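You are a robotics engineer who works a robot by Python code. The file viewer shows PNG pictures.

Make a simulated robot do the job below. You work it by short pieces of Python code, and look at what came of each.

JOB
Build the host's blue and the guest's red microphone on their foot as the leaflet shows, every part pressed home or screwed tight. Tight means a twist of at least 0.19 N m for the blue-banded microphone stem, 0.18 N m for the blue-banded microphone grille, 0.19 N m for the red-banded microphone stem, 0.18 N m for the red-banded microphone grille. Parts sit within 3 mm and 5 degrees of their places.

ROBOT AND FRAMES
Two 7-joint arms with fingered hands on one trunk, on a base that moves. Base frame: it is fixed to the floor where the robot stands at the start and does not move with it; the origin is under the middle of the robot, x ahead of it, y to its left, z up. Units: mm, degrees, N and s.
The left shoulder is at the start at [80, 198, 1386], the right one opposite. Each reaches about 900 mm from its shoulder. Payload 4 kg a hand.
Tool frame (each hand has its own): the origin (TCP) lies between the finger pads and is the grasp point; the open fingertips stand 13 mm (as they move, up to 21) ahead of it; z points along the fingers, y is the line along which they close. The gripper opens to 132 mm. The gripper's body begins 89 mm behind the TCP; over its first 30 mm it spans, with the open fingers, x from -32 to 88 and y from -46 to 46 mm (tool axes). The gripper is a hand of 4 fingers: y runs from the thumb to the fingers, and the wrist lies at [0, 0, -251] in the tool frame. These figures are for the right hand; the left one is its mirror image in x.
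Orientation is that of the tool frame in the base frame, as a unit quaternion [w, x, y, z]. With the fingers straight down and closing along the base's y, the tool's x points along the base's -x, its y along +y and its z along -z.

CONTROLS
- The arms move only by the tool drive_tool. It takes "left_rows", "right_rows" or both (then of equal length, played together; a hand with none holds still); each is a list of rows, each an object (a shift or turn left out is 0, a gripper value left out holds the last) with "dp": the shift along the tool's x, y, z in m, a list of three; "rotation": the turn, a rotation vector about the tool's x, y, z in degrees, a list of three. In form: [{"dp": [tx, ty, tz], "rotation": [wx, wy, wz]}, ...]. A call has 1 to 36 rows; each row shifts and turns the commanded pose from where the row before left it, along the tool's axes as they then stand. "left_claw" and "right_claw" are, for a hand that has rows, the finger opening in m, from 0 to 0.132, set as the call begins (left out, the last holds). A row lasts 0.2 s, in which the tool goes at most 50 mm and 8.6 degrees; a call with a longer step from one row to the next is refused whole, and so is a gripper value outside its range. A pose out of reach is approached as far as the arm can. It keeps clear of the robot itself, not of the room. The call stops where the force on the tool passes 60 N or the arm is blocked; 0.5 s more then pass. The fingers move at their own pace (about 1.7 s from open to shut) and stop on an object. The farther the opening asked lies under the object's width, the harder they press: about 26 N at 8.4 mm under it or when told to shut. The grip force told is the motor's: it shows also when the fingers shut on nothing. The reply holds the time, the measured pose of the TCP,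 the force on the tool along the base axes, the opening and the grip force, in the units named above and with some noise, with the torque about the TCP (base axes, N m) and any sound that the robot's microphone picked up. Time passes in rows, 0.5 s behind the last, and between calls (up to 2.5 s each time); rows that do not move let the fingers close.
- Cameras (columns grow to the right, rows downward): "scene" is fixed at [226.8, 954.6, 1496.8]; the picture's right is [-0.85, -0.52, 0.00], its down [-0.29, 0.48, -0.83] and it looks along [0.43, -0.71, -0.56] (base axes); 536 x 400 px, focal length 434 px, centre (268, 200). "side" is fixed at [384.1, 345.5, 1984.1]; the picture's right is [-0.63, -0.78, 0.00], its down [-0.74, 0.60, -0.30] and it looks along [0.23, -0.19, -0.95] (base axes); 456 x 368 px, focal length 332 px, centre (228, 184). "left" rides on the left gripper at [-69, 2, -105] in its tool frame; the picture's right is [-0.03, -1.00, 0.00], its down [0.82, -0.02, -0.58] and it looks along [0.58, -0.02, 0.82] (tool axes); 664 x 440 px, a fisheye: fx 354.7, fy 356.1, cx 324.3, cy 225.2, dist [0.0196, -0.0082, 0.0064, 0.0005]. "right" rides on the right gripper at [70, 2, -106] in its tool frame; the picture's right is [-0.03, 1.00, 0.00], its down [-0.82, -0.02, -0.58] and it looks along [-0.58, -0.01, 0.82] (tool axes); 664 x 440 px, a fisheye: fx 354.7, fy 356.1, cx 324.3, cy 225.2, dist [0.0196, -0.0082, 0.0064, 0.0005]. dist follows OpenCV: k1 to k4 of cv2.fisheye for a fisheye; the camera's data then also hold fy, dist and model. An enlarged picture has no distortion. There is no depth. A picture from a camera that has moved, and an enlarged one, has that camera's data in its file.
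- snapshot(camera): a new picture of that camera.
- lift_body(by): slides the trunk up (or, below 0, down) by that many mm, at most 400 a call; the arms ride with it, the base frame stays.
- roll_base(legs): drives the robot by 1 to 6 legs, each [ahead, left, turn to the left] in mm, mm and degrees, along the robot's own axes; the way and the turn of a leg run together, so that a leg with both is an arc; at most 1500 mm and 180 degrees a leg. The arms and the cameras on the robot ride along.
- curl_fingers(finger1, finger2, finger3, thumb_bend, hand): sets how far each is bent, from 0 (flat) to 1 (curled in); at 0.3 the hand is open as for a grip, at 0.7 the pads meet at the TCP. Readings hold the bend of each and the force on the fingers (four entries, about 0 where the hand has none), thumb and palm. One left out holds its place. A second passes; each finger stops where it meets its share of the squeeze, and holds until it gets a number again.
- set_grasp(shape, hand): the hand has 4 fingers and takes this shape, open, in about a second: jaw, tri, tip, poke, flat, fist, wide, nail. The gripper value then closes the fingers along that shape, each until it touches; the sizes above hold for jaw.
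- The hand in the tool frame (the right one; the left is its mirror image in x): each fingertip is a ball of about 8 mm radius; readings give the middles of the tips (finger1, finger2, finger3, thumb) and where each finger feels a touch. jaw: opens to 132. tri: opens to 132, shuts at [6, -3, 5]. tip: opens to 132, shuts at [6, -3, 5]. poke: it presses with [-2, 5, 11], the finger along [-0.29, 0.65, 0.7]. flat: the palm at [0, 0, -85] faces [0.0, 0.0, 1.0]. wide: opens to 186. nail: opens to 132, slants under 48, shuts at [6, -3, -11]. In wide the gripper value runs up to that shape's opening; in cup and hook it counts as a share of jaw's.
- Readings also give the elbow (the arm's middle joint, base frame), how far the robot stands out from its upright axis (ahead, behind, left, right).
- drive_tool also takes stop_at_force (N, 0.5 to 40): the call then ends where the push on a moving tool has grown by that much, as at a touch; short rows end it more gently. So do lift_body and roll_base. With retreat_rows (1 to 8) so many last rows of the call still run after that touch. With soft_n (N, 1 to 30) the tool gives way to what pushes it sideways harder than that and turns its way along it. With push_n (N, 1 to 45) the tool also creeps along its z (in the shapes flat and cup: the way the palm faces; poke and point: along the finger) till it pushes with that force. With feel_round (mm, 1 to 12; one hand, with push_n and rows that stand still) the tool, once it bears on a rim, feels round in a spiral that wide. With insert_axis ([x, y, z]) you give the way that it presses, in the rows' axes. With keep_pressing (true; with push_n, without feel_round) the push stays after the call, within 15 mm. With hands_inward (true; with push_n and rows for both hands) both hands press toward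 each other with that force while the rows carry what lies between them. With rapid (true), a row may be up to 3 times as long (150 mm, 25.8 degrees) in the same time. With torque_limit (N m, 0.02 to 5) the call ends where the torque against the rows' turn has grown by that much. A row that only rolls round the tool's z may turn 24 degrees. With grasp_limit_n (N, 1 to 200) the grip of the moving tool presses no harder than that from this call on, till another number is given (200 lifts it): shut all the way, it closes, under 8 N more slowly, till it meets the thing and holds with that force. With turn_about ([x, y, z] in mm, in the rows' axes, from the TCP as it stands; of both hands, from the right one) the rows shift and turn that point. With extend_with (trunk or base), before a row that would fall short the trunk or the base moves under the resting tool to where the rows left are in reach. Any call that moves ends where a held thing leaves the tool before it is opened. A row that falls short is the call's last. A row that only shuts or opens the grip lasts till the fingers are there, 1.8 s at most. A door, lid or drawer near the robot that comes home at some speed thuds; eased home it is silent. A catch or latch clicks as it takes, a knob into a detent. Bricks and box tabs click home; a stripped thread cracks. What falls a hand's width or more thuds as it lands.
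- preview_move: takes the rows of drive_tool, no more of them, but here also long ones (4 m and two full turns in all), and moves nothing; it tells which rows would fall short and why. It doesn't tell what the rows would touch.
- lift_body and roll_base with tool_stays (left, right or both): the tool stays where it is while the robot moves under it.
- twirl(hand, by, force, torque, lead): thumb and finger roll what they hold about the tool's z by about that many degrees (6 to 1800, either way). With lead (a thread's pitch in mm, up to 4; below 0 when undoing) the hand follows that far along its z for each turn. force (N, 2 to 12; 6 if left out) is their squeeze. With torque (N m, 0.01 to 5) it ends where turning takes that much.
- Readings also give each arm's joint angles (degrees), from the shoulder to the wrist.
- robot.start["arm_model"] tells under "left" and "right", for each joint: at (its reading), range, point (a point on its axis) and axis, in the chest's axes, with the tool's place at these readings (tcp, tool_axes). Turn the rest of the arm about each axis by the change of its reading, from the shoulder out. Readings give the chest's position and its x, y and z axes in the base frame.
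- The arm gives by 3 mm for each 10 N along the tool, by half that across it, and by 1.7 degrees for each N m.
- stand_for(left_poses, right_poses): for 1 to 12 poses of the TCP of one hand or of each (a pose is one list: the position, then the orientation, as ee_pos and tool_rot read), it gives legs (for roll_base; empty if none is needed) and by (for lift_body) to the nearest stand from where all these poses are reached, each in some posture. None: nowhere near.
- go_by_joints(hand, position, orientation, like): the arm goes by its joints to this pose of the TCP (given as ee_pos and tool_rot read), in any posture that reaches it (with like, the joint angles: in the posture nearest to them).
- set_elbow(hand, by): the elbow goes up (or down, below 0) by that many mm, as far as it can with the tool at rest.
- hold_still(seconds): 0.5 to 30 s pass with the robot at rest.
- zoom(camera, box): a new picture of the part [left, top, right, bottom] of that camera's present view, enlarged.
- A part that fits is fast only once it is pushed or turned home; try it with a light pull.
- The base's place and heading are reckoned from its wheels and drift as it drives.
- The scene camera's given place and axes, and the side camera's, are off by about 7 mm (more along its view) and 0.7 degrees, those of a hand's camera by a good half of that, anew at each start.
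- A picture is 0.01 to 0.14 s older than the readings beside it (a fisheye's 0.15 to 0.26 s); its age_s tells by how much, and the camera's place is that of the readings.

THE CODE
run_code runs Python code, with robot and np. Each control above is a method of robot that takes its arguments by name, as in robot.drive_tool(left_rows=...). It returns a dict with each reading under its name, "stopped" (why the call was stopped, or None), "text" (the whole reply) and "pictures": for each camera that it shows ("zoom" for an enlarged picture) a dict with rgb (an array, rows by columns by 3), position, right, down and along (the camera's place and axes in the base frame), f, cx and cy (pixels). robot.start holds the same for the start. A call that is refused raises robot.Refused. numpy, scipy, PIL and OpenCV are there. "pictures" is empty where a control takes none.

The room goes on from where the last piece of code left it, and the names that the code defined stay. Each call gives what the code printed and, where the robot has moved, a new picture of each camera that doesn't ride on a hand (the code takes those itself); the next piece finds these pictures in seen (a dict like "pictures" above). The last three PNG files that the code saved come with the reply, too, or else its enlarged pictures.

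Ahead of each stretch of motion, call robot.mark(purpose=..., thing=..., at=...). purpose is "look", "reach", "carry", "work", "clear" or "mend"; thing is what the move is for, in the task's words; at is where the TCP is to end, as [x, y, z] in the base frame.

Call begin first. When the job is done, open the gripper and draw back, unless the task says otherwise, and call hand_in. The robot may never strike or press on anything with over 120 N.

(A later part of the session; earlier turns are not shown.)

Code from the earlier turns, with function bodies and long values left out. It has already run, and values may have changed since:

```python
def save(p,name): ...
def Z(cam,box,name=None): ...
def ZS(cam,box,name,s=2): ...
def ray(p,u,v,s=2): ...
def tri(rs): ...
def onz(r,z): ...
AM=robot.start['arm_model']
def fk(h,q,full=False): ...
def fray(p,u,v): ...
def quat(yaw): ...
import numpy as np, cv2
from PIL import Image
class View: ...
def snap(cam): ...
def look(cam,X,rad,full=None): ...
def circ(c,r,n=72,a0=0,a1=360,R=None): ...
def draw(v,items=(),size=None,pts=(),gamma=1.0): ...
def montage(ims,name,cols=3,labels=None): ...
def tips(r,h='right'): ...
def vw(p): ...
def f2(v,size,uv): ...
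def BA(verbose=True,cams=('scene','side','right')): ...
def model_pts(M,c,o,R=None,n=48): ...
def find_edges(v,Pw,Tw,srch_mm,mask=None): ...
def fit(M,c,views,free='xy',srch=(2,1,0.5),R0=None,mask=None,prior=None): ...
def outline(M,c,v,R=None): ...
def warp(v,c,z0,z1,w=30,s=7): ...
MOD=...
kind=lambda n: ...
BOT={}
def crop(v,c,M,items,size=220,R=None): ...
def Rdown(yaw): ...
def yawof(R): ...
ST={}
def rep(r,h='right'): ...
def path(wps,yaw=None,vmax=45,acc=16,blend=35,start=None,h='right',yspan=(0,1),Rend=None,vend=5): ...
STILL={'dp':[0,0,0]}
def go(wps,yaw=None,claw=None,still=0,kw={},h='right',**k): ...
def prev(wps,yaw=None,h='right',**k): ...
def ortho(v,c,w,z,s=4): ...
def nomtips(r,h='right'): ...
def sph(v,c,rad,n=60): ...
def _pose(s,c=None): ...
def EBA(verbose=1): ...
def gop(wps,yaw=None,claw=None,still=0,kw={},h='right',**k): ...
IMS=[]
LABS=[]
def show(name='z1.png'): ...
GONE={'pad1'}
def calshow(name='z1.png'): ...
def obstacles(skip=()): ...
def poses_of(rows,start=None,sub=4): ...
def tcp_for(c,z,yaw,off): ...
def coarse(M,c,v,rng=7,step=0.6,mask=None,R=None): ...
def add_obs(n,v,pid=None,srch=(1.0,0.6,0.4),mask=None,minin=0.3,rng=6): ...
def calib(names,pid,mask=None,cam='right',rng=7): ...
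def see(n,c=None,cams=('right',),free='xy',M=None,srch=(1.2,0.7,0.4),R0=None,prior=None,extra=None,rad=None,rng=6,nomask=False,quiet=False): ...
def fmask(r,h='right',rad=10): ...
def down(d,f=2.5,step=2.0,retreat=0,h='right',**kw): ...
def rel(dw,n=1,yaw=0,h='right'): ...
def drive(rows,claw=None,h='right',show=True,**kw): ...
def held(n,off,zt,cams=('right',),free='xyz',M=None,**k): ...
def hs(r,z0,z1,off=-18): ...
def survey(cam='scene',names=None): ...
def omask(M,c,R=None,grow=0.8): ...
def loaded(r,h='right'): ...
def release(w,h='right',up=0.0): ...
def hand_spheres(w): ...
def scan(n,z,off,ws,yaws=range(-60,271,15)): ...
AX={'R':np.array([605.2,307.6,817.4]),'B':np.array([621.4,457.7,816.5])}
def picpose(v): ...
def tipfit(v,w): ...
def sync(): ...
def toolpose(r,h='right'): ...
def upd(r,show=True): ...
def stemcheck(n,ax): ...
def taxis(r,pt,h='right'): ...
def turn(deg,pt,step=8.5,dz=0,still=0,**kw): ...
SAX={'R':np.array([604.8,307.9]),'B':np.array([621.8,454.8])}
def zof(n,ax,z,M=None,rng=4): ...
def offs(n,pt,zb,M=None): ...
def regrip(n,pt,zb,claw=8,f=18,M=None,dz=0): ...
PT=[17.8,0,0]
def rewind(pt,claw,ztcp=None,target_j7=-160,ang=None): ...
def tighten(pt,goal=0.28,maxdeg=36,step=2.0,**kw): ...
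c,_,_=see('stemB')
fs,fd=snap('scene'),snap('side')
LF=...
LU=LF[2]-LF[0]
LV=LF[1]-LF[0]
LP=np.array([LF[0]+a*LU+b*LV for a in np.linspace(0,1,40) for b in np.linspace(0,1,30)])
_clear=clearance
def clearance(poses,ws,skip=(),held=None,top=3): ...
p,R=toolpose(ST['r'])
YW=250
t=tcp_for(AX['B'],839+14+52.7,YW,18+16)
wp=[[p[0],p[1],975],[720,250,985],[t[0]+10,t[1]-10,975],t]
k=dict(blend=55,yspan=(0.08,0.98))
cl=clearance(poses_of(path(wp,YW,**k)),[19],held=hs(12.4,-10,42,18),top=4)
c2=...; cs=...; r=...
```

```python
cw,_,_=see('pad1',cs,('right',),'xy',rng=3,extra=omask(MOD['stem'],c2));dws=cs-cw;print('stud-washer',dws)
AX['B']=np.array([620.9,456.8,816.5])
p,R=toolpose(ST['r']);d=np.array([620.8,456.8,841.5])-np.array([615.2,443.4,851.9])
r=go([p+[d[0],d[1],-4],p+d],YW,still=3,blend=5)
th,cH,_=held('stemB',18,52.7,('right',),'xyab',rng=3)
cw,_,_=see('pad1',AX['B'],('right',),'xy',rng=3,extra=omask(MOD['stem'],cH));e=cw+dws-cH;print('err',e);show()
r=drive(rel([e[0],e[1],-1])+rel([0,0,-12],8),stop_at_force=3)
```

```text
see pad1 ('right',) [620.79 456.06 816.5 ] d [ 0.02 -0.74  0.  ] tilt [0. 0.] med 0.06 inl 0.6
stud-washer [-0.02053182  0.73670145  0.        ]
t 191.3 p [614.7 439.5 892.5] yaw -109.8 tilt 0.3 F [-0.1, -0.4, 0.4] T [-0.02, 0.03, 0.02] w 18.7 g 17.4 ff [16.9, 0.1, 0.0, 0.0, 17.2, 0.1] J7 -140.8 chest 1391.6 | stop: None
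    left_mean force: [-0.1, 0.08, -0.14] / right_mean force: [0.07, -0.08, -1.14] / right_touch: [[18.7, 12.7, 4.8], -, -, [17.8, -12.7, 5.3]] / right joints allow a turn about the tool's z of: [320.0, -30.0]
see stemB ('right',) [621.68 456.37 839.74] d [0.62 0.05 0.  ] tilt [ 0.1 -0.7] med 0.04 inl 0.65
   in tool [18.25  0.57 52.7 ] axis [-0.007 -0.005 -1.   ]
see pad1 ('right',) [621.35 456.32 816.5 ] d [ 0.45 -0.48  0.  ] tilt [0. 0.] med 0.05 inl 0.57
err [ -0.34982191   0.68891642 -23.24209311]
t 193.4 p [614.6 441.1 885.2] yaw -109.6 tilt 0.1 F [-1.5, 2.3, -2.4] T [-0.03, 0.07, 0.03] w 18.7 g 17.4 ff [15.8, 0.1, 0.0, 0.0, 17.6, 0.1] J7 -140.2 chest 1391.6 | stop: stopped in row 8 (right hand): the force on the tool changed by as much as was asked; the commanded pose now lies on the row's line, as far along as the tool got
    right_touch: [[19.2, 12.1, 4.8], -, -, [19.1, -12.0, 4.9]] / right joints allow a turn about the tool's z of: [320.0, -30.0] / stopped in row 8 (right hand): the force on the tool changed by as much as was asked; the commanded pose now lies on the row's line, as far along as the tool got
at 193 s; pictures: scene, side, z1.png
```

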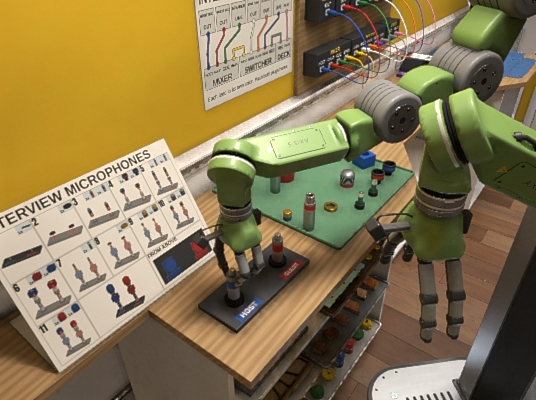

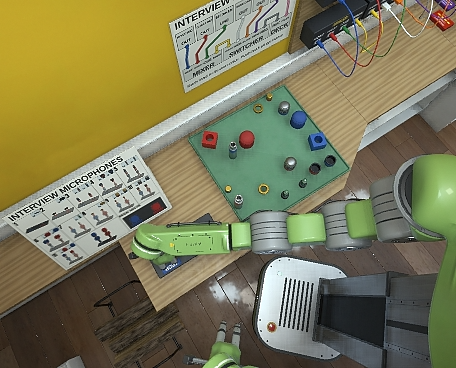

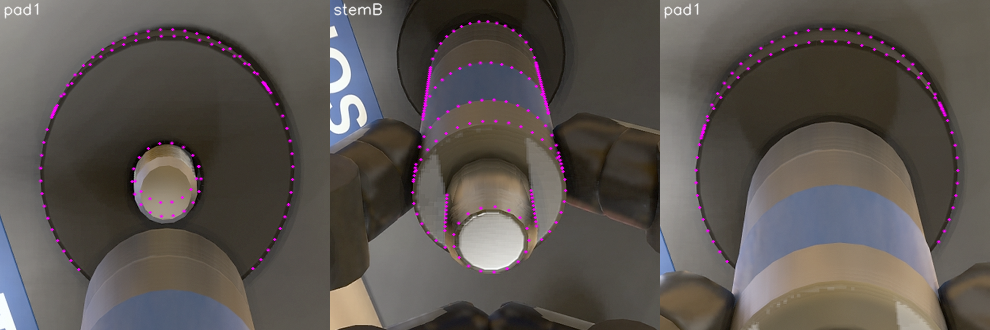

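```python
robot.mark(purpose='work',thing='blue-banded microphone stem',at=tcp_for(AX['B'],875,0,18).tolist())
SAX['B']=np.array([621.8,454.8])
z0=zof('stemB','B',833.5)
r=turn(300,[18.2,0.4,0],push_n=4,torque_limit=0.2)
zb=zof('stemB','B',z0-1.2)
Image.fromarray(draw(look('scene',AX['B']+[0,0,32],60),[],500,gamma=0.7)).save('z2.png')
```

```text
z of stemB 832.53 inl 0.39
t 201.1 p [633.2 442.6 884. ] yaw -49.8 tilt 0.4 F [-2.4, 2.3, 3.6] T [0.08, 0.07, -0.01] w 18.2 g 17.6 ff [18.2, 0.0, 0.1, 0.0, 18.6, 0.1] J7 154.6 chest 1389.8 | stop: None
    right_touch: [[17.6, 12.6, 4.5], -, -, [18.5, -12.1, 4.8]] / right joints allow a turn about the tool's z of: [10.0, -330.0]
    axis torque -0.018
    z of stemB 831.27 inl 0.5
at 201 s; pictures: scene, side, z2.png
```

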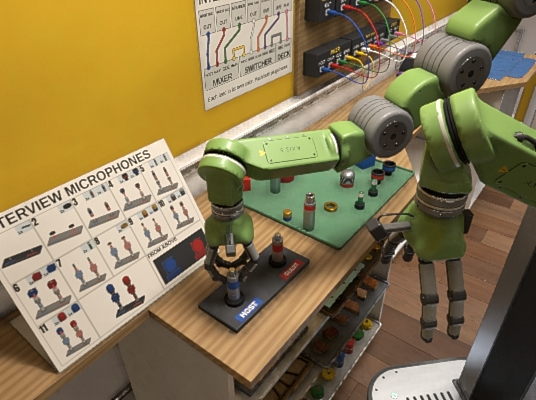

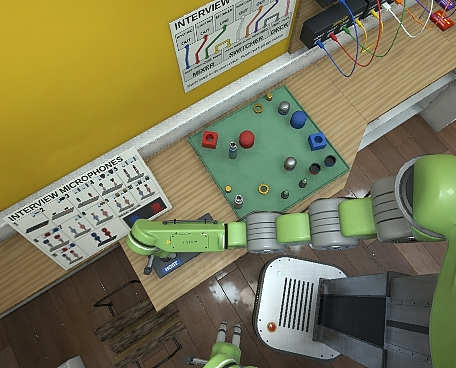

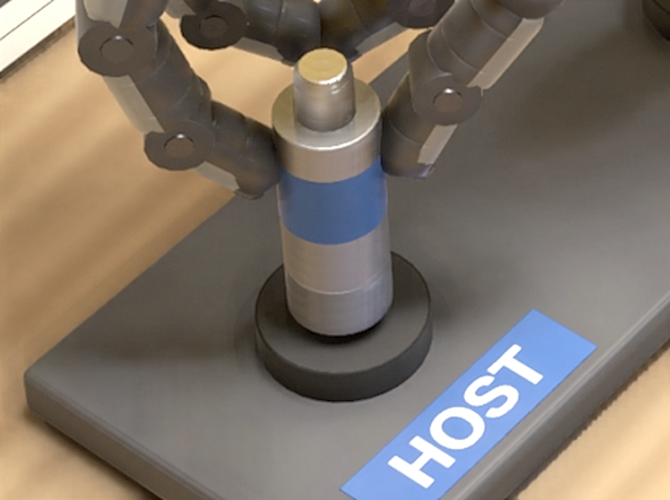

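```python
def short(r): print('   ->',r['t'],toolpose(r)[0].round(1),'F',r['right_ft_force'],'ff',r['right_finger forces'],r['stopped'])
for i in range(5):
    rewind(PT,42,zb+51)
    regrip('stemB',PT,zb,f=22)
    r=turn(305,PT,push_n=3,torque_limit=0.2)
    zb=zof('stemB','B',zb-1.2)
    if r['stopped']: break
Image.fromarray(draw(look('scene',AX['B']+[0,0,32],60),[],500,gamma=0.7)).save('z2.png')
```

```text
t 203.6 p [633.5 442.2 884.4] yaw -49.7 tilt 0.4 F [0.1, 0.1, -1.6] T [0.01, 0.01, 0.03] w 41.6 g 0.0 ff [0.2, 0.0, 0.0, 0.0, 0.0, 0.0] J7 154.3 chest 1390.2 | stop: None
    left_mean force: [0.18, 0.12, 0.13] / right_mean force: [-0.37, 0.52, 0.37] / right joints allow a turn about the tool's z of: [10.0, -330.0]
    off [ 0.58 -0.71]
t 209.0 p [616.5 439.1 878.7] yaw -103.5 tilt 0.3 F [-0.3, 1.4, -2.5] T [-0.09, 0.01, 0.04] w 19.2 g 22.4 ff [19.3, 0.1, 0.1, 0.1, 19.8, 0.0] J7 -146.8 chest 1390.1 | stop: None
    left_mean force: [0.19, 0.27, 0.18] / right_mean force: [-0.59, 0.15, -0.12] / right_touch: [[18.3, 11.9, 5.7], -, -, [18.8, -13.4, 3.7]] / right joints allow a turn about the tool's z of: [320.0, -30.0]
t 216.7 p [633.2 443.4 875.3] yaw -49.0 tilt 0.3 F [-0.7, 1.2, 2.7] T [0.04, 0.06, 0.02] w 19.0 g 21.8 ff [21.9, 0.0, 0.0, 0.1, 21.6, 0.1] J7 154.5 chest 1391.1 | stop: None
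    right_touch: [[18.5, 12.4, 5.4], -, -, [18.8, -11.8, 4.5]] / right joints allow a turn about the tool's z of: [10.0, -330.0]
    axis torque 0.025
    z of stemB 830.02 inl 0.47
t 219.2 p [633.  442.4 873.7] yaw -48.6 tilt 0.4 F [1.1, 0.1, 0.1] T [0.05, 0.02, -0.03] w 40.9 g 0.1 ff [0.0, 0.1, 0.1, 0.0, 0.0, 0.0] J7 154.5 chest 1390.9 | stop: None
    left_mean force: [0.06, -0.01, -0.07] / right_mean force: [-0.18, 0.38, 0.78] / right joints allow a turn about the tool's z of: [10.0, -330.0]
    off [ 0.65 -0.11]
t 224.3 p [615.8 438.9 881. ] yaw -102.6 tilt 0.3 F [-1.9, 1.2, -0.5] T [-0.04, 0.0, 0.02] w 17.5 g 22.7 ff [19.5, 0.0, 0.0, 0.0, 20.8, 0.0] J7 -148.2 chest 1390.8 | stop: None
    left_mean force: [-0.41, 0.12, 0.08] / right_mean force: [-0.81, 0.7, 0.45] / right_touch: [[19.1, 12.8, 5.3], -, -, [17.7, -12.5, 5.6]] / right joints allow a turn about the tool's z of: [320.0, -30.0]
t 232.0 p [633.1 443.  878.5] yaw -47.6 tilt 0.2 F [0.7, -0.8, 2.9] T [0.02, 0.0, 0.04] w 17.5 g 21.7 ff [21.7, 0.0, 0.0, 0.0, 21.8, 0.1] J7 152.9 chest 1390.6 | stop: None
    right_touch: [[20.0, 12.9, 4.2], -, -, [18.0, -11.8, 5.3]] / right joints allow a turn about the tool's z of: [20.0, -330.0]
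    axis torque 0.04
    z of stemB 828.81 inl 0.47
t 233.6 p [632.8 444.1 877.8] yaw -47.3 tilt 0.2 F [0.2, 0.2, -0.2] T [-0.02, -0.03, 0.01] w 42.7 g 0.0 ff [0.0, 0.0, 0.1, 0.0, 0.0, 0.0] J7 152.8 chest 1391.0 | stop: None
    left_mean force: [0.19, -0.02, -0.09] / right_mean force: [0.17, -0.34, 1.13] / right joints allow a turn about the tool's z of: [20.0, -330.0]
    off [0.26 0.43]
t 238.5 p [616.7 439.  880.1] yaw -101.4 tilt 0.3 F [0.7, 1.0, 0.3] T [-0.03, -0.01, 0.05] w 18.2 g 22.0 ff [20.4, 0.0, 0.0, 0.0, 20.2, 0.0] J7 -149.5 chest 1391.0 | stop: None
    left_mean force: [0.06, 0.34, 0.13] / right_mean force: [0.14, 0.09, -0.09] / right_touch: [[17.8, 13.2, 4.7], -, -, [18.5, -12.5, 4.3]] / right joints allow a turn about the tool's z of: [320.0, -20.0]
t 246.2 p [633.2 443.1 878.5] yaw -46.7 tilt 0.6 F [-0.2, -2.3, 3.1] T [0.03, 0.05, 0.05] w 18.1 g 22.2 ff [20.7, 0.0, 0.0, 0.1, 22.1, 0.1] J7 152.2 chest 1391.0 | stop: None
    right_touch: [[18.3, 12.5, 5.3], -, -, [19.7, -12.2, 4.9]] / right joints allow a turn about the tool's z of: [20.0, -330.0]
    axis torque 0.019
    z of stemB 827.5 inl 0.45
t 247.8 p [633.6 445.1 877. ] yaw -46.6 tilt 0.6 F [0.7, -0.1, 0.4] T [-0.03, 0.01, -0.05] w 42.1 g 0.0 ff [0.0, 0.0, 0.0, 0.0, 0.0, 0.0] J7 152.2 chest 1391.0 | stop: None
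    left_mean force: [0.29, 0.11, -0.04] / right_mean force: [0.03, -0.27, 0.86] / right joints allow a turn about the tool's z of: [20.0, -330.0]
    off [0.13 0.12]
t 253.3 p [617.3 438.5 878.6] yaw -100.5 tilt 0.6 F [-0.2, 1.3, -0.4] T [-0.07, -0.01, -0.01] w 18.4 g 21.9 ff [19.9, 0.1, 0.1, 0.1, 20.5, 0.0] J7 -150.4 chest 1390.9 | stop: None
    left_mean force: [-0.16, -0.02, -0.21] / right_mean force: [-0.42, 0.93, 0.1] / right_touch: [[17.3, 12.4, 5.0], -, -, [18.3, -11.5, 4.6]] / right joints allow a turn about the tool's z of: [320.0, -20.0]
t 260.4 p [637.6 454.1 876.3] yaw -9.0 tilt 0.2 F [-1.5, -0.4, 3.1] T [0.05, 0.03, 0.11] w 18.0 g 21.7 ff [21.1, 0.0, 0.0, 0.0, 21.5, 0.1] J7 116.4 chest 1391.7 | stop: stopped in row 33 (right hand): the torque grew by the amount asked; the commanded pose is now the measured one
    right_touch: [[19.8, 11.8, 5.9], -, -, [17.8, -11.6, 4.4]] / right joints allow a turn about the tool's z of: [50.0, -290.0] / stopped in row 33 (right hand): the torque grew by the amount asked; the commanded pose is now the measured one
    axis torque 0.099
    z of stemB 826.47 inl 0.48
at 260 s; pictures: scene, side, z2.png
```

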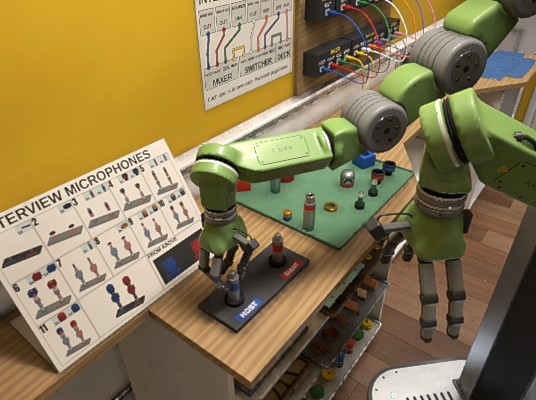

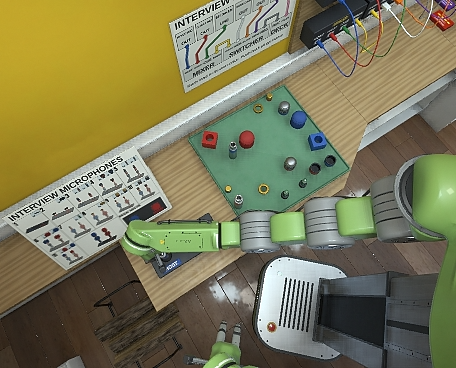

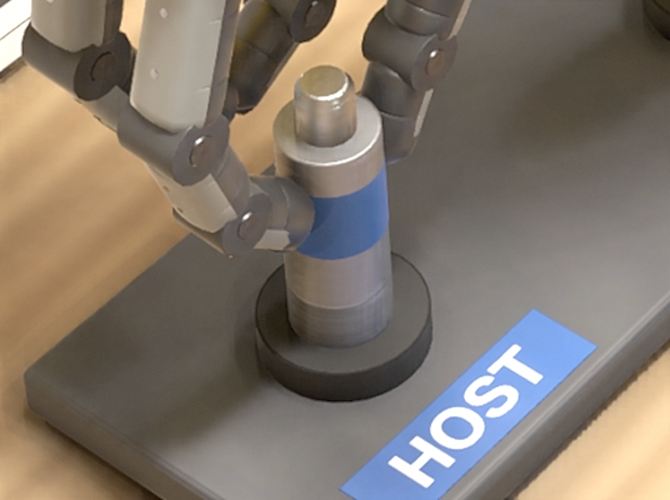

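```python
r=tighten(PT)
BOT['stemb']=np.r_[AX['B'][:2],826.5]
for n in('clipR','clipB'):
    scan(n,807+30+5,0,[18,36]);scan(n,807+30+5,18,[0,52])
```

```text
torque now [0.107, 0.114]
t 262.6 p [636.7 453.  876.8] yaw -12.5 tilt 0.4 F [-0.8, -0.5, 0.6] T [0.0, 0.01, 0.19] w 18.0 g 21.6 ff [20.8, 0.0, 0.0, 0.0, 21.6, 0.0] J7 119.6 chest 1391.0 | stop: stopped in row 4 (right hand): the torque grew by the amount asked; the commanded pose is now the measured one
    right_touch: [[16.9, 12.9, 3.9], -, -, [18.2, -12.6, 4.6]] / right joints allow a turn about the tool's z of: [50.0, -300.0] / stopped in row 4 (right hand): the torque grew by the amount asked; the commanded pose is now the measured one
    axis torque 0.178
    turned 3.7
clipR 0 -60:3 -45:-2 -30:-3 -15:2 0:-1 15:-3 30:-1 45:7 60:14 75:20 90:18 105:11 120:3 135:-2 150:-3 165:2 180:-1 195:-3 210:-1 225:7 240:14 255:20 270:18
clipR 18 -60:-13 -45:-12 -30:-4 -15:-5 0:-3 15:4 30:4 45:-7 60:-2 75:7 90:4 105:10 120:11 135:3 150:-8 165:-5 180:-3 195:-8 210:-13 225:-11 240:-3 255:1 270:-1
clipB 0 -60:3 -45:-2 -30:-3 -15:2 0:-0 15:-3 30:-1 45:6 60:6 75:11 90:7 105:6 120:3 135:-2 150:-3 165:2 180:-0 195:-3 210:-1 225:6 240:6 255:11 270:7
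clipB 18 -60:-7 -45:-2 -30:-0 -15:-5 0:-3 15:-8 30:-13 45:-11 60:-3 75:1 90:-1 105:-5 120:-13 135:-12 150:-4 165:-5 180:-3 195:4 210:14 225:15 240:7 255:4 270:4
at 263 s; pictures: scene, side
```

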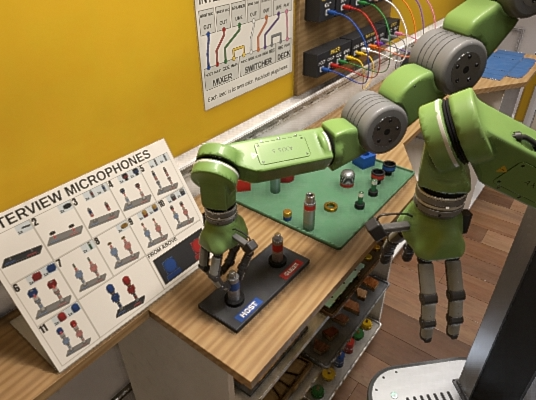

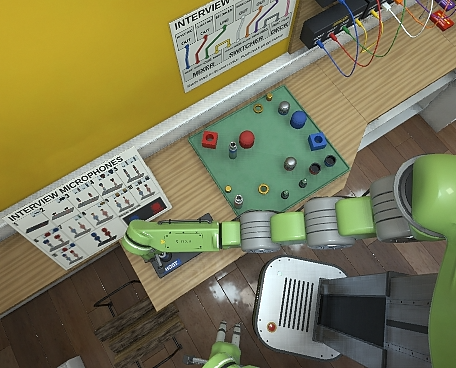

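```python
r=turn(3.0,PT,step=1.5,torque_limit=0.2)
```

```text
t 263.4 p [637.1 452.4 876.4] yaw -15.3 tilt 0.4 F [-1.4, -0.9, -0.2] T [0.01, 0.0, 0.33] w 17.9 g 21.8 ff [21.0, 0.0, 0.1, 0.1, 21.8, 0.0] J7 122.3 chest 1391.1 | stop: None
    right_touch: [[17.6, 13.0, 5.1], -, -, [17.6, -11.8, 4.3]] / right joints allow a turn about the tool's z of: [50.0, -300.0]
    axis torque 0.308
at 263 s; pictures: scene, side
```

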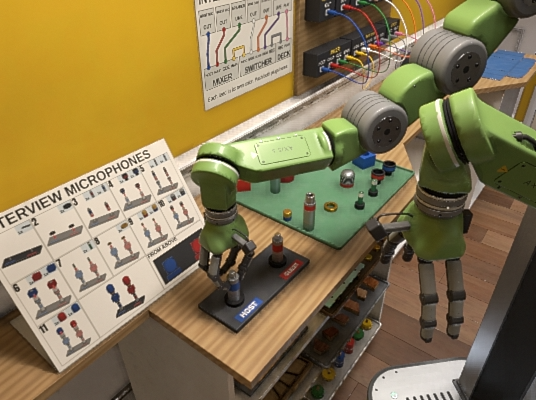

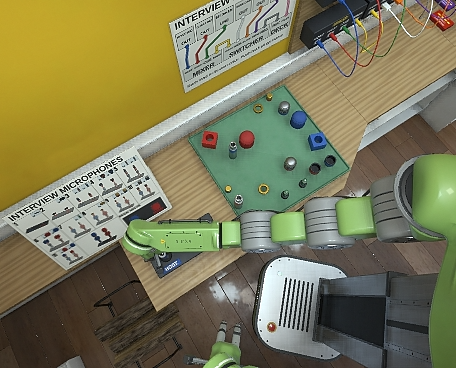

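```python
def travel(wp,yaw,claw=None,held_=None,ws=None,minc=4,still=3,skip=(),**k):
    k.setdefault('blend',50);k.setdefault('yspan',(0.06,0.96))
    ws=ws or [ST['r']['right_width']]+([claw] if claw is not None else [])
    cl=clearance(poses_of(path(wp,yaw,**k)),ws,held=held_,skip=skip,top=4);print('   clear',cl)
    if cl[0][1]<minc: raise RuntimeError('too close')
    return gop(wp,yaw,claw=claw,still=still,**k)
robot.mark(purpose='clear',thing='blue-banded microphone stem',at=(toolpose(ST['r'])[0]+[0,0,50]).tolist())
r=release(42)
p,R=toolpose(r);n='clipR'
t=tcp_for(BOT[n],872,76,0)
robot.mark(purpose='reach',thing='red-banded microphone cup',at=[t[0],t[1],842])
r=travel([p+[0,0,80],[630,150,955],[t[0]+12,t[1]+10,935],t],76,claw=40)
c,_,_=see(n);see(n,cams=('scene',));show()
```

```text
t 265.0 p [639.  452.  877.7] yaw -15.9 tilt 0.5 F [0.2, 0.1, -0.6] T [0.01, -0.03, -0.02] w 42.3 g 0.1 ff [0.1, 0.0, 0.1, 0.1, 0.0, 0.0] J7 122.8 chest 1391.1 | stop: None
    left_mean force: [-0.08, 0.18, 0.04] / right_mean force: [-0.24, -0.44, 0.1] / right joints allow a turn about the tool's z of: [50.0, -300.0]
   clear [('stemb', 5.3), ('clipR', 14.9), ('bodyR', 25.7), ('cell2', 28.9)]
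t 268.5 p [600.2  43.6 947.5] yaw 42.7 tilt 0.5 F [0.5, 0.2, 0.4] T [0.02, 0.02, -0.01] w 40.2 g 0.2 ff [0.0, 0.1, 0.1, 0.0, 0.1, 0.1] J7 -5.4 chest 1388.9 | stop: stopped in row 14 (right hand): the arm was blocked (arm near the robot's body); the commanded pose is now the measured one
    right joints allow a turn about the tool's z of: [190.0, -20.0] / stops so far: 1 / stopped in row 14 (right hand): the arm was blocked (arm near the robot's body); the commanded pose is now the measured one
Traceback (most recent call last):
  File "code72", line 13, in <module>
    c,_,_=see(n);see(n,cams=('scene',));show()
          ~~~^^^
ValueError: need at least one array to concatenate
at 268 s; pictures: scene, side, 733_zoom.png
```

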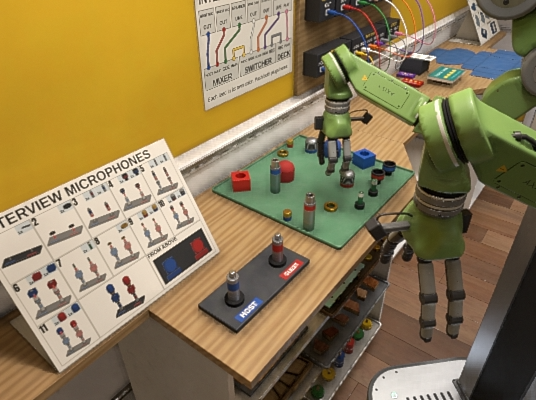

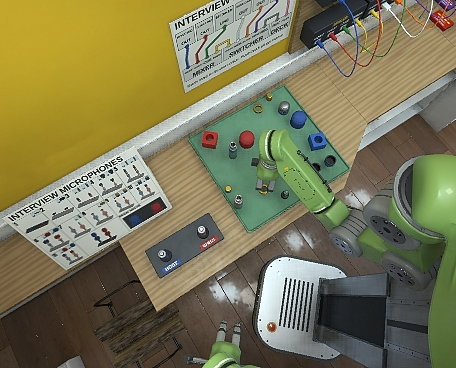

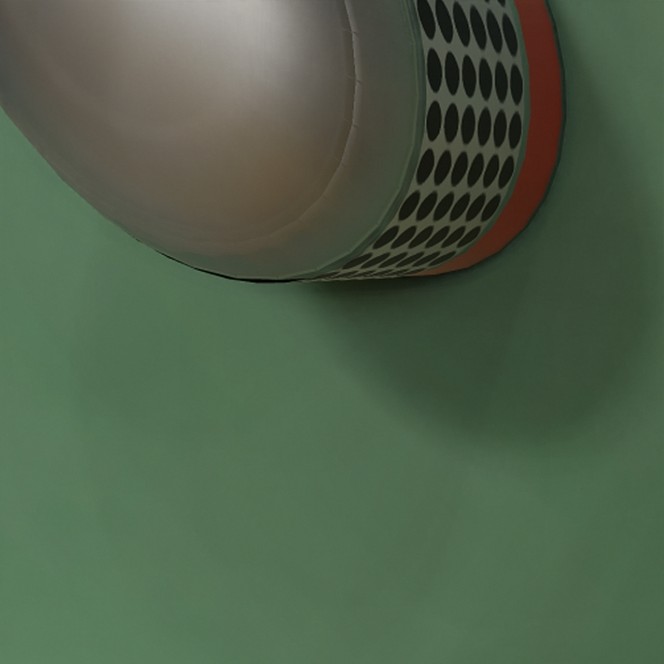

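```python
r=ST['r'];print(r['right_joint angles'],r['right_elbow'],r['trunk travel left (down, up)']);print(AM['right']['range'])
ZS('scene',[300,0,536,200],'z1.png');ZS('side',[240,110,456,300],'z2.png')
T,RR,pts=fk('right',r['right_joint angles'],True);print(np.round(pts))
t=tcp_for(BOT['clipR'],872,76,0)
for wp in([[600,-60,915],[t[0]+12,t[1]+10,900],t],[[620,-60,925],[t[0]+20,t[1],905],t]):
    prev(wp,76)
```

```text
[34.8, -38.2, 63.5, 86.5, 122.2, 145.7, -5.4] [300.9, 13.9, 1120.1] [-797.0, 43.0]
[[-107.0, 107.0], [-66.0, 124.0], [-26.0, 95.0], [2.0, 147.0], [-164.0, 164.0], [-164.0, 164.0], [-172.0, 172.0]]
[[  78. -197.  100.]
 [  78. -197.    0.]
 [  -7. -138. -132.]
 [  79. -197. -268.]
 [ 165. -257. -265.]
 [ 323. -366. -188.]
 [ 323. -366. -258.]]
every row is in reach
right fingertips at the last pose, as now bent (base frame): [[502.0, -163.0, 866.0], [510.0, -128.0, 866.0], [565.0, -141.0, 866.0], [556.0, -176.0, 866.0]]
every row is in reach
right fingertips at the last pose, as now bent (base frame): [[502.0, -163.0, 866.0], [511.0, -128.0, 866.0], [565.0, -141.0, 866.0], [556.0, -176.0, 866.0]]
at 268 s; pictures: scene, side, z1.png, z2.png
```

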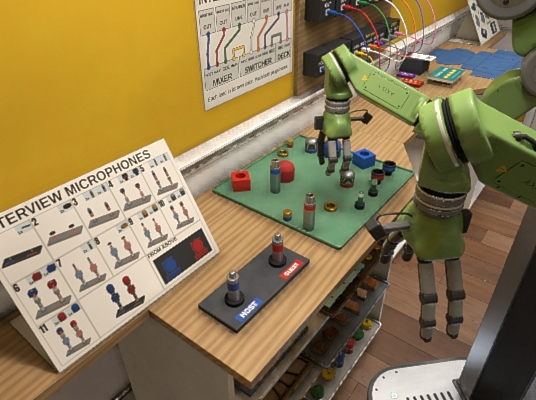

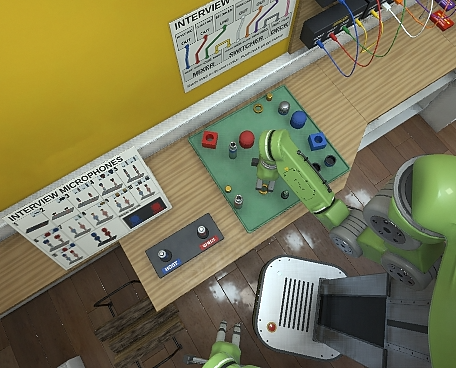

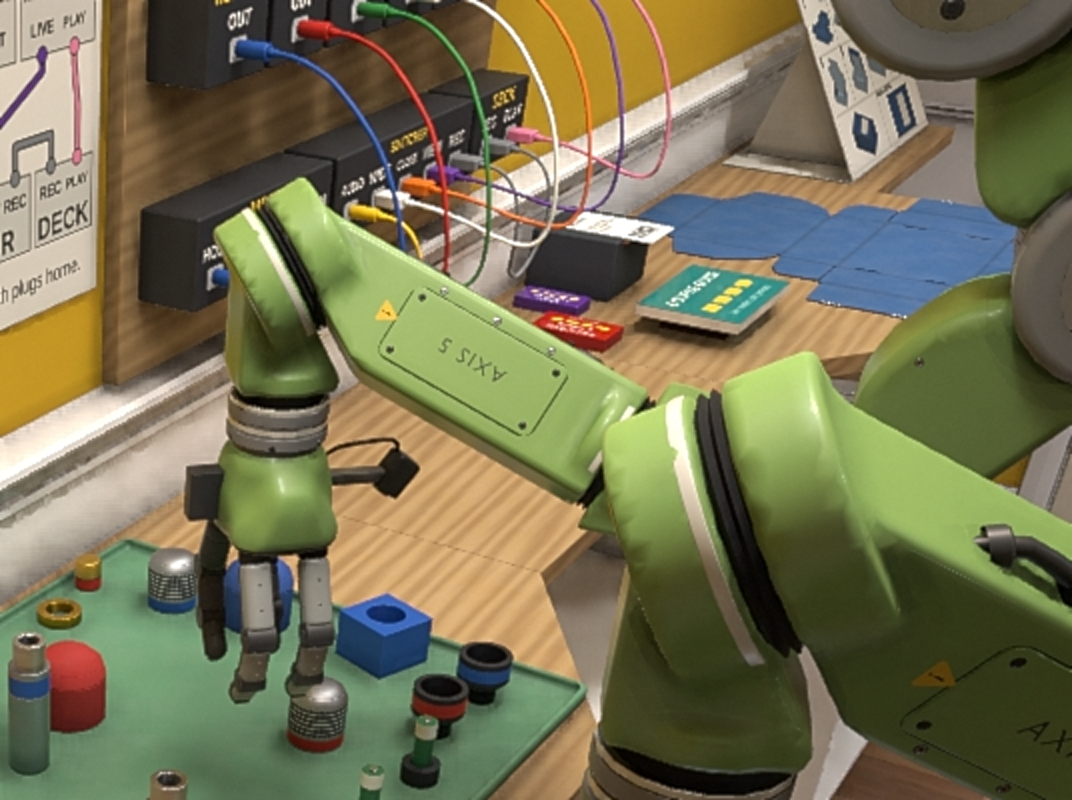

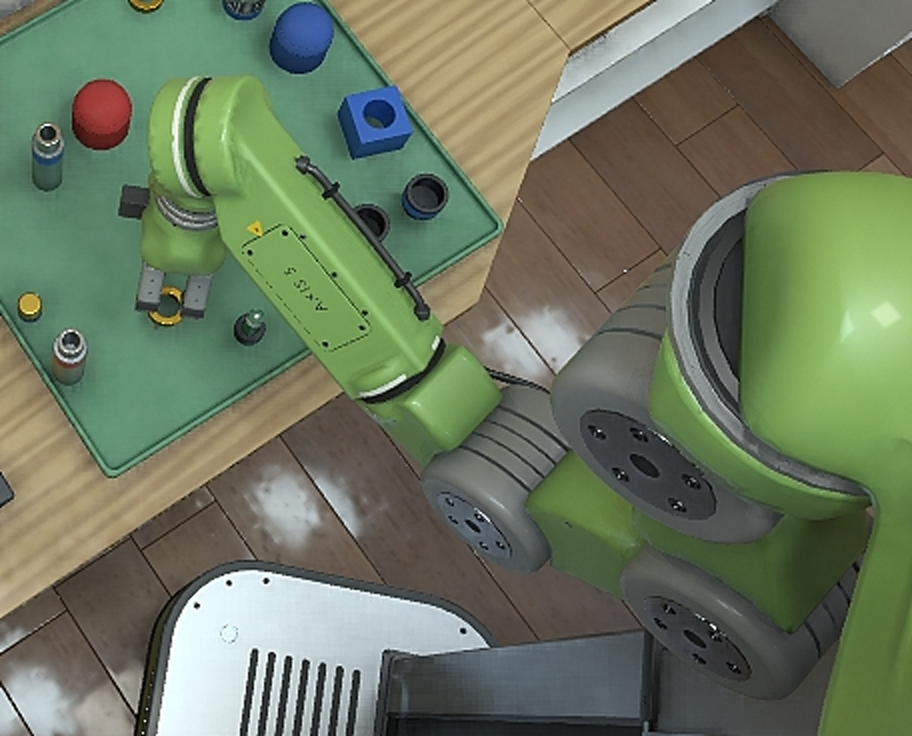

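```python
r=upd(robot.lift_body(by=35,tool_stays='right'));print(r['right_joint angles'])
n='clipR';t=tcp_for(BOT[n],872,76,0)
r=travel([[605,-40,915],[t[0]+15,t[1]+8,905],t],76,claw=40,vmax=28,acc=12);print(r['right_joint angles'])
if not r['stopped']:
    c,_,_=see(n);see(n,cams=('scene',));show()
```

```text
t 269.7 p [599.9  43.4 947.5] yaw 42.7 tilt 0.6 F [-0.3, 0.3, -0.3] T [0.02, -0.02, -0.01] w 40.2 g 0.0 ff [0.0, 0.0, 0.0, 0.1, 0.0, 0.1] J7 0.7 chest 1417.3 | stop: None
    stops so far: 1
[34.8, -36.1, 57.6, 86.3, 128.4, 137.6, 0.7]
   clear [('clipR', 14.9), ('cell2', 28.5), ('clipB', 29.8), ('grR', 35.0)]
t 273.2 p [ 532.  -152.5  871.9] yaw 75.8 tilt 0.1 F [-1.1, 0.2, 0.2] T [-0.01, -0.03, 0.02] w 40.2 g 0.0 ff [0.0, 0.1, 0.0, 0.0, 0.1, 0.1] J7 -60.3 chest 1417.3 | stop: None
    left_mean force: [0.18, 0.15, -0.02] / right_mean force: [0.06, -0.18, -0.09] / right joints allow a turn about the tool's z of: [240.0, -120.0] / stops so far: 1
[75.9, -37.9, 53.6, 78.8, 141.4, 116.0, -60.3]
see clipR ('right',) [ 533.67 -155.95  806.66] d [-1.46 -1.69  0.  ] tilt [0. 0.] med 0.11 inl 0.64
see clipR ('scene',) [ 534.95 -154.08  806.66] d [-0.17  0.18  0.  ] tilt [0. 0.] med 0.05 inl 0.34
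at 273 s; pictures: scene, side, z1.png
```

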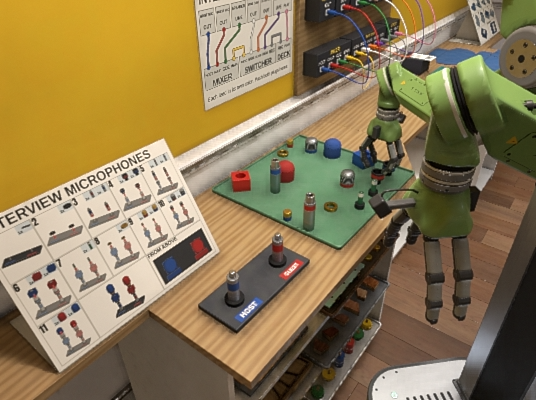

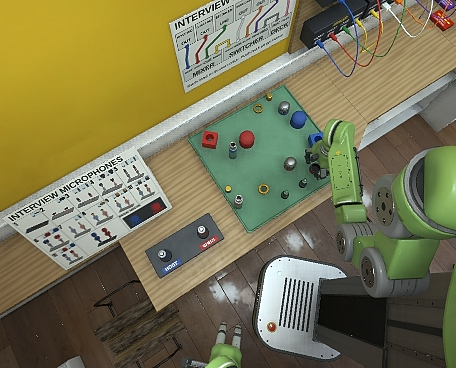

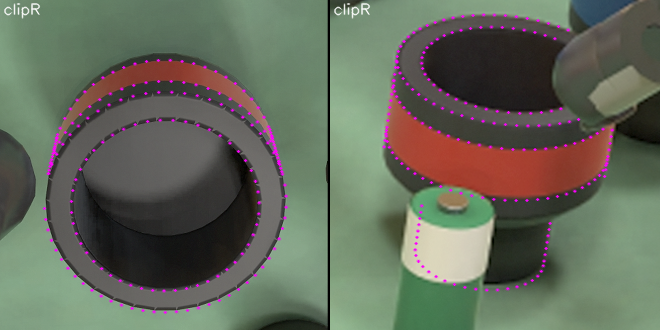

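```python
def descend(n,c,z,off,yaw,f,claw=0,M=None,guard=None):
    """down round the part, centre by the hand camera, grip"""
    t=tcp_for(c,z,yaw,off);p,R=toolpose(ST['r'])
    r=gop([[t[0],t[1],p[2]-0.3*(p[2]-z)],t],yaw,still=3,blend=4,vmax=25,acc=10)
    e=offs(n,[off,0,0],c[2],M)
    if np.hypot(e[0],e[1])>5: raise RuntimeError('far off')
    dz=toolpose(r)[0][2]-z
    r=drive([{'dp':[e[0]/1000,e[1]/1000,dz/1000]}]+[STILL]*4,claw=claw,grasp_limit_n=f)
    return toolpose(r)[0][2]-c[2]
c[2]=807.0
zt=descend('clipR',c,842,0,76,16)
MOD['clip']['piv']=30
print(zt,ST['r']['right_fingertips']);th,c2,R2=held('clipR',0,zt,('right',),'xyzab',rng=3);show()
Image.fromarray(draw(snap('right'),[],600)).save('z2.png')
```

```text
t 274.7 p [ 534.5 -157.7  841.5] yaw 75.8 tilt 0.1 F [0.1, 0.1, 0.3] T [0.04, 0.0, -0.02] w 40.2 g 0.1 ff [0.1, 0.0, 0.0, 0.0, 0.0, 0.0] J7 -57.7 chest 1417.3 | stop: None
    left_mean force: [-0.26, 0.33, 0.16] / right_mean force: [-0.33, -0.11, 0.04] / right joints allow a turn about the tool's z of: [230.0, -120.0] / stops so far: 1
    off [-0.08  0.07]
t 276.7 p [ 536.2 -156.4  841.7] yaw 75.8 tilt 0.1 F [0.0, -0.1, 0.6] T [0.01, 0.03, 0.04] w 21.1 g 16.5 ff [12.2, 15.1, 11.2, 0.1, 14.0, 0.0] J7 -57.7 chest 1417.3 | stop: None
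    left_mean force: [-0.03, 0.31, -0.07] / right_mean force: [-0.13, -0.02, -0.01] / right_touch: [[13.8, 12.8, 7.9], [-15.7, 13.5, 3.1], [-13.9, -13.9, 8.5], [16.5, -11.9, 3.8]] / right joints allow a turn about the tool's z of: [230.0, -120.0] / stops so far: 1
34.72827739399099 [[18.5, 14.7, 3.9], [-17.9, 15.7, 4.4], [-18.4, -14.8, 3.8], [19.1, -15.9, 4.1]]
see clipR ('right',) [ 536.08 -156.01  806.76] d [-0.19  0.3  -0.24] tilt [0.1 0.2] med 0.05 inl 0.43
   in tool [-0.25  0.25 34.97] axis [-0.001 -0.005 -1.   ]
at 277 s; pictures: scene, side, z1.png, z2.png
```

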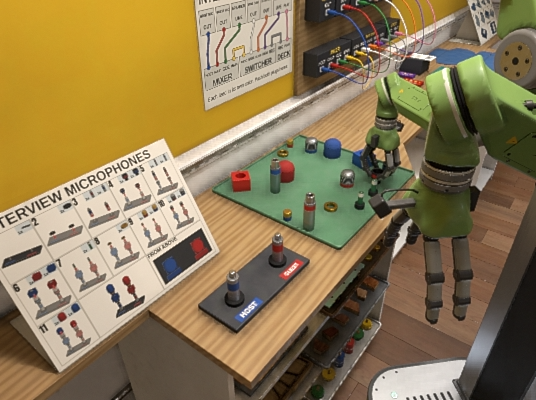

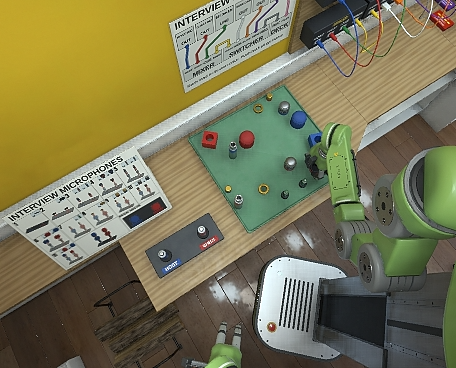

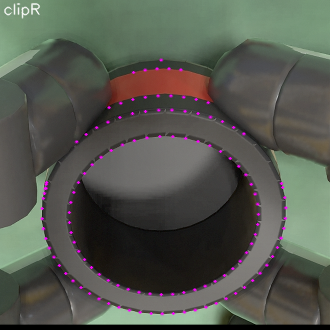

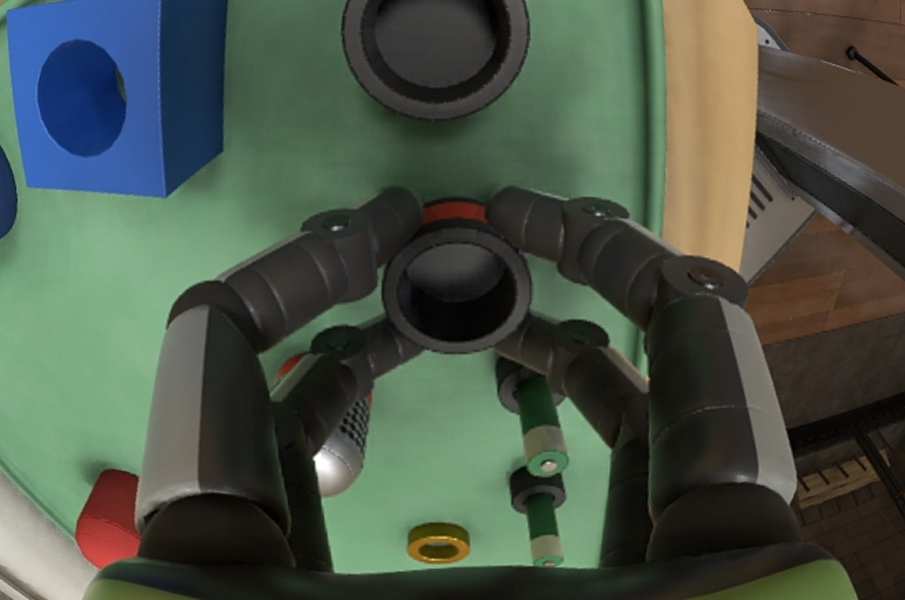

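```python
GONE.add('clipR');p,R=toolpose(ST['r'])
def ring_hs(r,z0,z1,off=0,rr=6):
    return np.array([(off+(r-rr)*np.cos(a),(r-rr)*np.sin(a),z,rr) for a in np.arange(0,6.28,0.6) for z in np.linspace(z0+rr*0.5,z1-rr,max(2,int((z1-z0)/8)))])
t=np.r_[AX['R'][:2],901.6+8+35]
robot.mark(purpose='carry',thing='red-banded cup to the red stem',at=np.r_[AX['R'][:2],922].tolist())
r=travel([[p[0]+2,p[1],905],[665,-60,945],[680,200,975],[t[0]+3,t[1]-5,972],t],76,held_=ring_hs(20,-5,35),vmax=34,acc=12,blend=45,minc=2)
th,c2,R2=held('clipR',0,35,('right',),'xyab',rng=3)
cs,_,_=see('stemr',extra=omask(MOD['clip'],c2,R2),rng=3)
c3,_,_=see('clipR',c2,('scene',),rng=4);c4,_,_=see('stemr',cams=('scene',),extra=omask(MOD['clip'],c3),rng=3)
print('hand',cs-c2,'scene',c4-c3);show()
```

```text
clear [('stemr', 10.6), ('clipB', 19.4), ('cell2', 27.8), ('grR', 27.9)]
t 282.2 p [601.5 309.4 943.5] yaw 76.4 tilt 0.1 F [-0.1, 0.3, -0.2] T [-0.01, -0.03, 0.04] w 21.1 g 16.5 ff [13.7, 16.2, 14.7, 0.0, 16.9, 0.1] J7 8.3 chest 1422.2 | stop: None
    left_mean force: [-0.29, -0.21, 0.11] / right_mean force: [0.08, 0.15, -0.25] / right_touch: [[14.5, 13.3, 8.0], [-15.2, 12.0, 3.8], [-13.9, -12.8, 8.9], [16.5, -11.8, 3.9]] / right joints allow a turn about the tool's z of: [170.0, -190.0] / stops so far: 1
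see clipR ('right',) [601.67 309.77 908.55] d [0.22 0.29 0.  ] tilt [ 0.1 -0.2] med 0.07 inl 0.5
   in tool [-0.33 -0.15 35.  ] axis [ 0.001  0.004 -1.   ]
see stemr ('right',) [604.74 307.93 827.6 ] d [-0.06  0.63  0.  ] tilt [0. 0.] med 0.09 inl 0.5
see clipR ('scene',) [601.85 307.54 908.55] d [ 0.18 -2.23  0.  ] tilt [0. 0.] med 0.08 inl 0.19
see stemr ('scene',) [604.85 307.78 827.6 ] d [0.05 0.48 0.  ] tilt [0. 0.] med 0.09 inl 0.5
hand [  3.06704844  -1.83405318 -80.94638738] scene [  2.9947356    0.24025693 -80.94638738]
at 282 s; pictures: scene, side, z1.png
```

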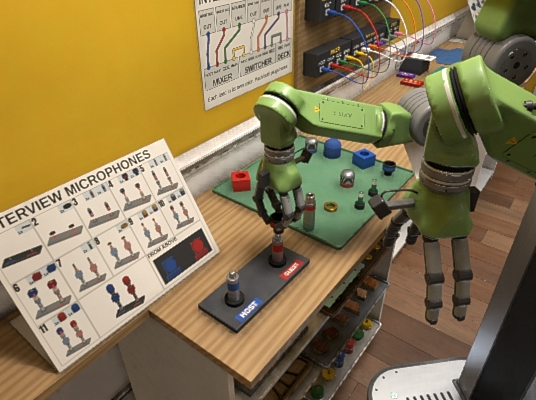

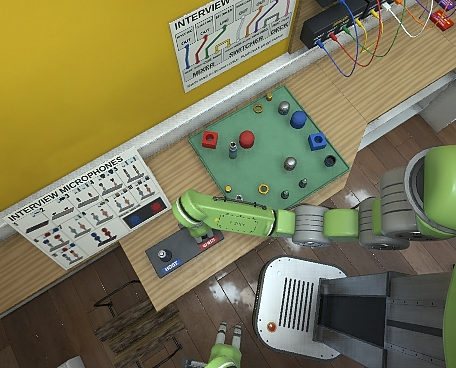

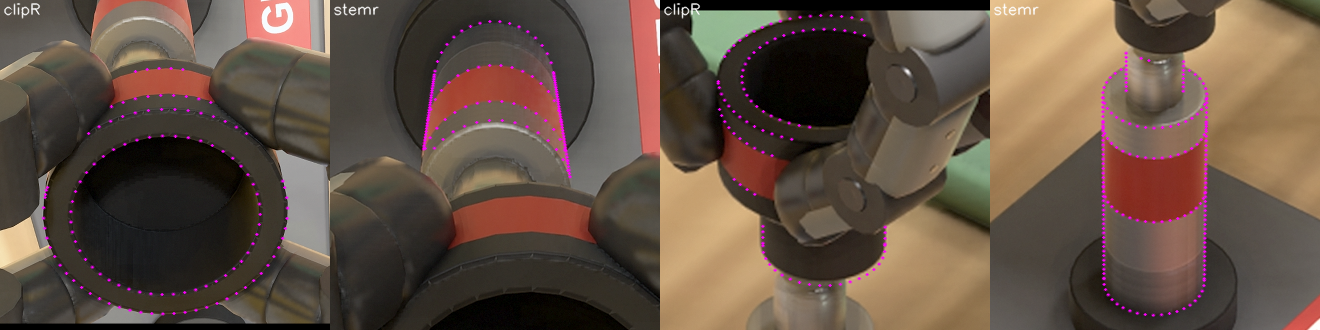

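```python
def align(n,off,zt,tn,Mt=None,Mh=None,scene=True,tilt=True,show_=True):
    """xy shift that brings the held part's bottom over the target's axis; also the height correction"""
    Mh=Mh or MOD[kind(n)];p,R=toolpose(ST['r'])
    th,c2,R2=held(n,off,zt,('right',),'xyab' if tilt else 'xy',M=Mh,rng=3,prior=[5,5,2,2] if tilt else None)
    cs,_,vh=see(tn,M=Mt,extra=omask(Mh,c2,R2),rng=3)
    Mt_=Mt or MOD[kind(tn)];dh=(cs-c2)[:2]
    o=vh[0].pose()[0];m=cs+[0,0,Mt_.get('mid',Mt_['h']/2)];gh=(m-o)[:2]/(o[2]-m[2])
    A=[[1,0,-gh[0]],[0,1,-gh[1]]];b=[dh[0],dh[1]];w=[1/.25]*2;A.append([0,0,1]);b.append(0);w.append(1/1.2)
    if scene:
        try:
            c3,_,vs=see(n,c2,('scene',),M=Mh,R0=R2,rng=4);c4,_,_=see(tn,cams=('scene',),M=Mt,extra=omask(Mh,c3,R2),rng=4)
            o=vs[0].pose()[0];gs=(c3-o)[:2]/(o[2]-c3[2]);ds=(c4-c3)[:2]
            A+=[[1,0,-gs[0]],[0,1,-gs[1]]];b+=[ds[0],ds[1]];w+=[1/.6]*2
        except ValueError: ds=None;print('   scene hidden')
    A=np.array(A,float);b=np.array(b);w=np.array(w);x=np.linalg.lstsq(A*w[:,None],b*w,rcond=None)[0]
    print('   hand',dh.round(2),'scene',None if not scene or ds is None else ds.round(2),'=> shift',x[:2].round(2),'higher by',x[2].round(2),'res',(A@x-b).round(1),'bottom z',round(c2[2]+x[2],1))
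    if show_: show()
    return x[:2],c2[2]+x[2],R2
d,zb,_=align('clipR',0,35,'stemr',show_=False);IMS.clear();LABS.clear()
robot.mark(purpose='work',thing='red-banded cup on the red stem',at=np.r_[AX['R'][:2],922].tolist())
r=drive(rel([d[0],d[1],-2],2)+rel([0,0,-(zb-2-886)],10),stop_at_force=4)
print('bottom',toolpose(r)[0][2]-35)
```

```text
see clipR ('right',) [601.5  309.8  908.55] d [0.06 0.32 0.  ] tilt [0.1 0. ] med 0.08 inl 0.54
   in tool [-3.2e-01  2.0e-02  3.5e+01] axis [ 0.001 -0.001 -1.   ]
see stemr ('right',) [604.74 307.92 827.6 ] d [-0.06  0.62  0.  ] tilt [0. 0.] med 0.09 inl 0.51
see clipR ('scene',) [601.84 307.78 908.55] d [ 0.34 -2.02  0.  ] tilt [0. 0.] med 0.08 inl 0.17
see stemr ('scene',) [605.1  307.36 827.6 ] d [0.3  0.06 0.  ] tilt [0. 0.] med 0.06 inl 0.48
   hand [ 3.24 -1.87] scene [ 3.26 -0.42] => shift [ 3.37 -1.55] higher by 0.78 res [ 0.1  0.   0.8 -0.4 -0.3] bottom z 909.3
t 284.3 p [605.1 307.7 933.5] yaw 76.3 tilt 0.1 F [-0.5, -0.2, 0.1] T [-0.01, -0.01, -0.01] w 21.1 g 16.2 ff [13.9, 16.3, 14.6, 0.0, 16.9, 0.0] J7 9.1 chest 1422.1 | stop: stopped in row 8 (right hand): the force on the tool changed by as much as was asked; the commanded pose now lies on the row's line, as far along as the tool got
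    right_touch: [[14.2, 13.0, 8.2], [-14.8, 12.6, 4.0], [-13.9, -13.2, 8.7], [16.1, -11.5, 4.1]] / right joints allow a turn about the tool's z of: [170.0, -190.0] / stops so far: 1 / stopped in row 8 (right hand): the force on the tool changed by as much as was asked; the commanded pose now lies on the row's line, as far along as the tool got
bottom 898.5163590928519
at 284 s; pictures: scene, side, 776_zoom.png, 778_zoom.png, 780_zoom.png
```

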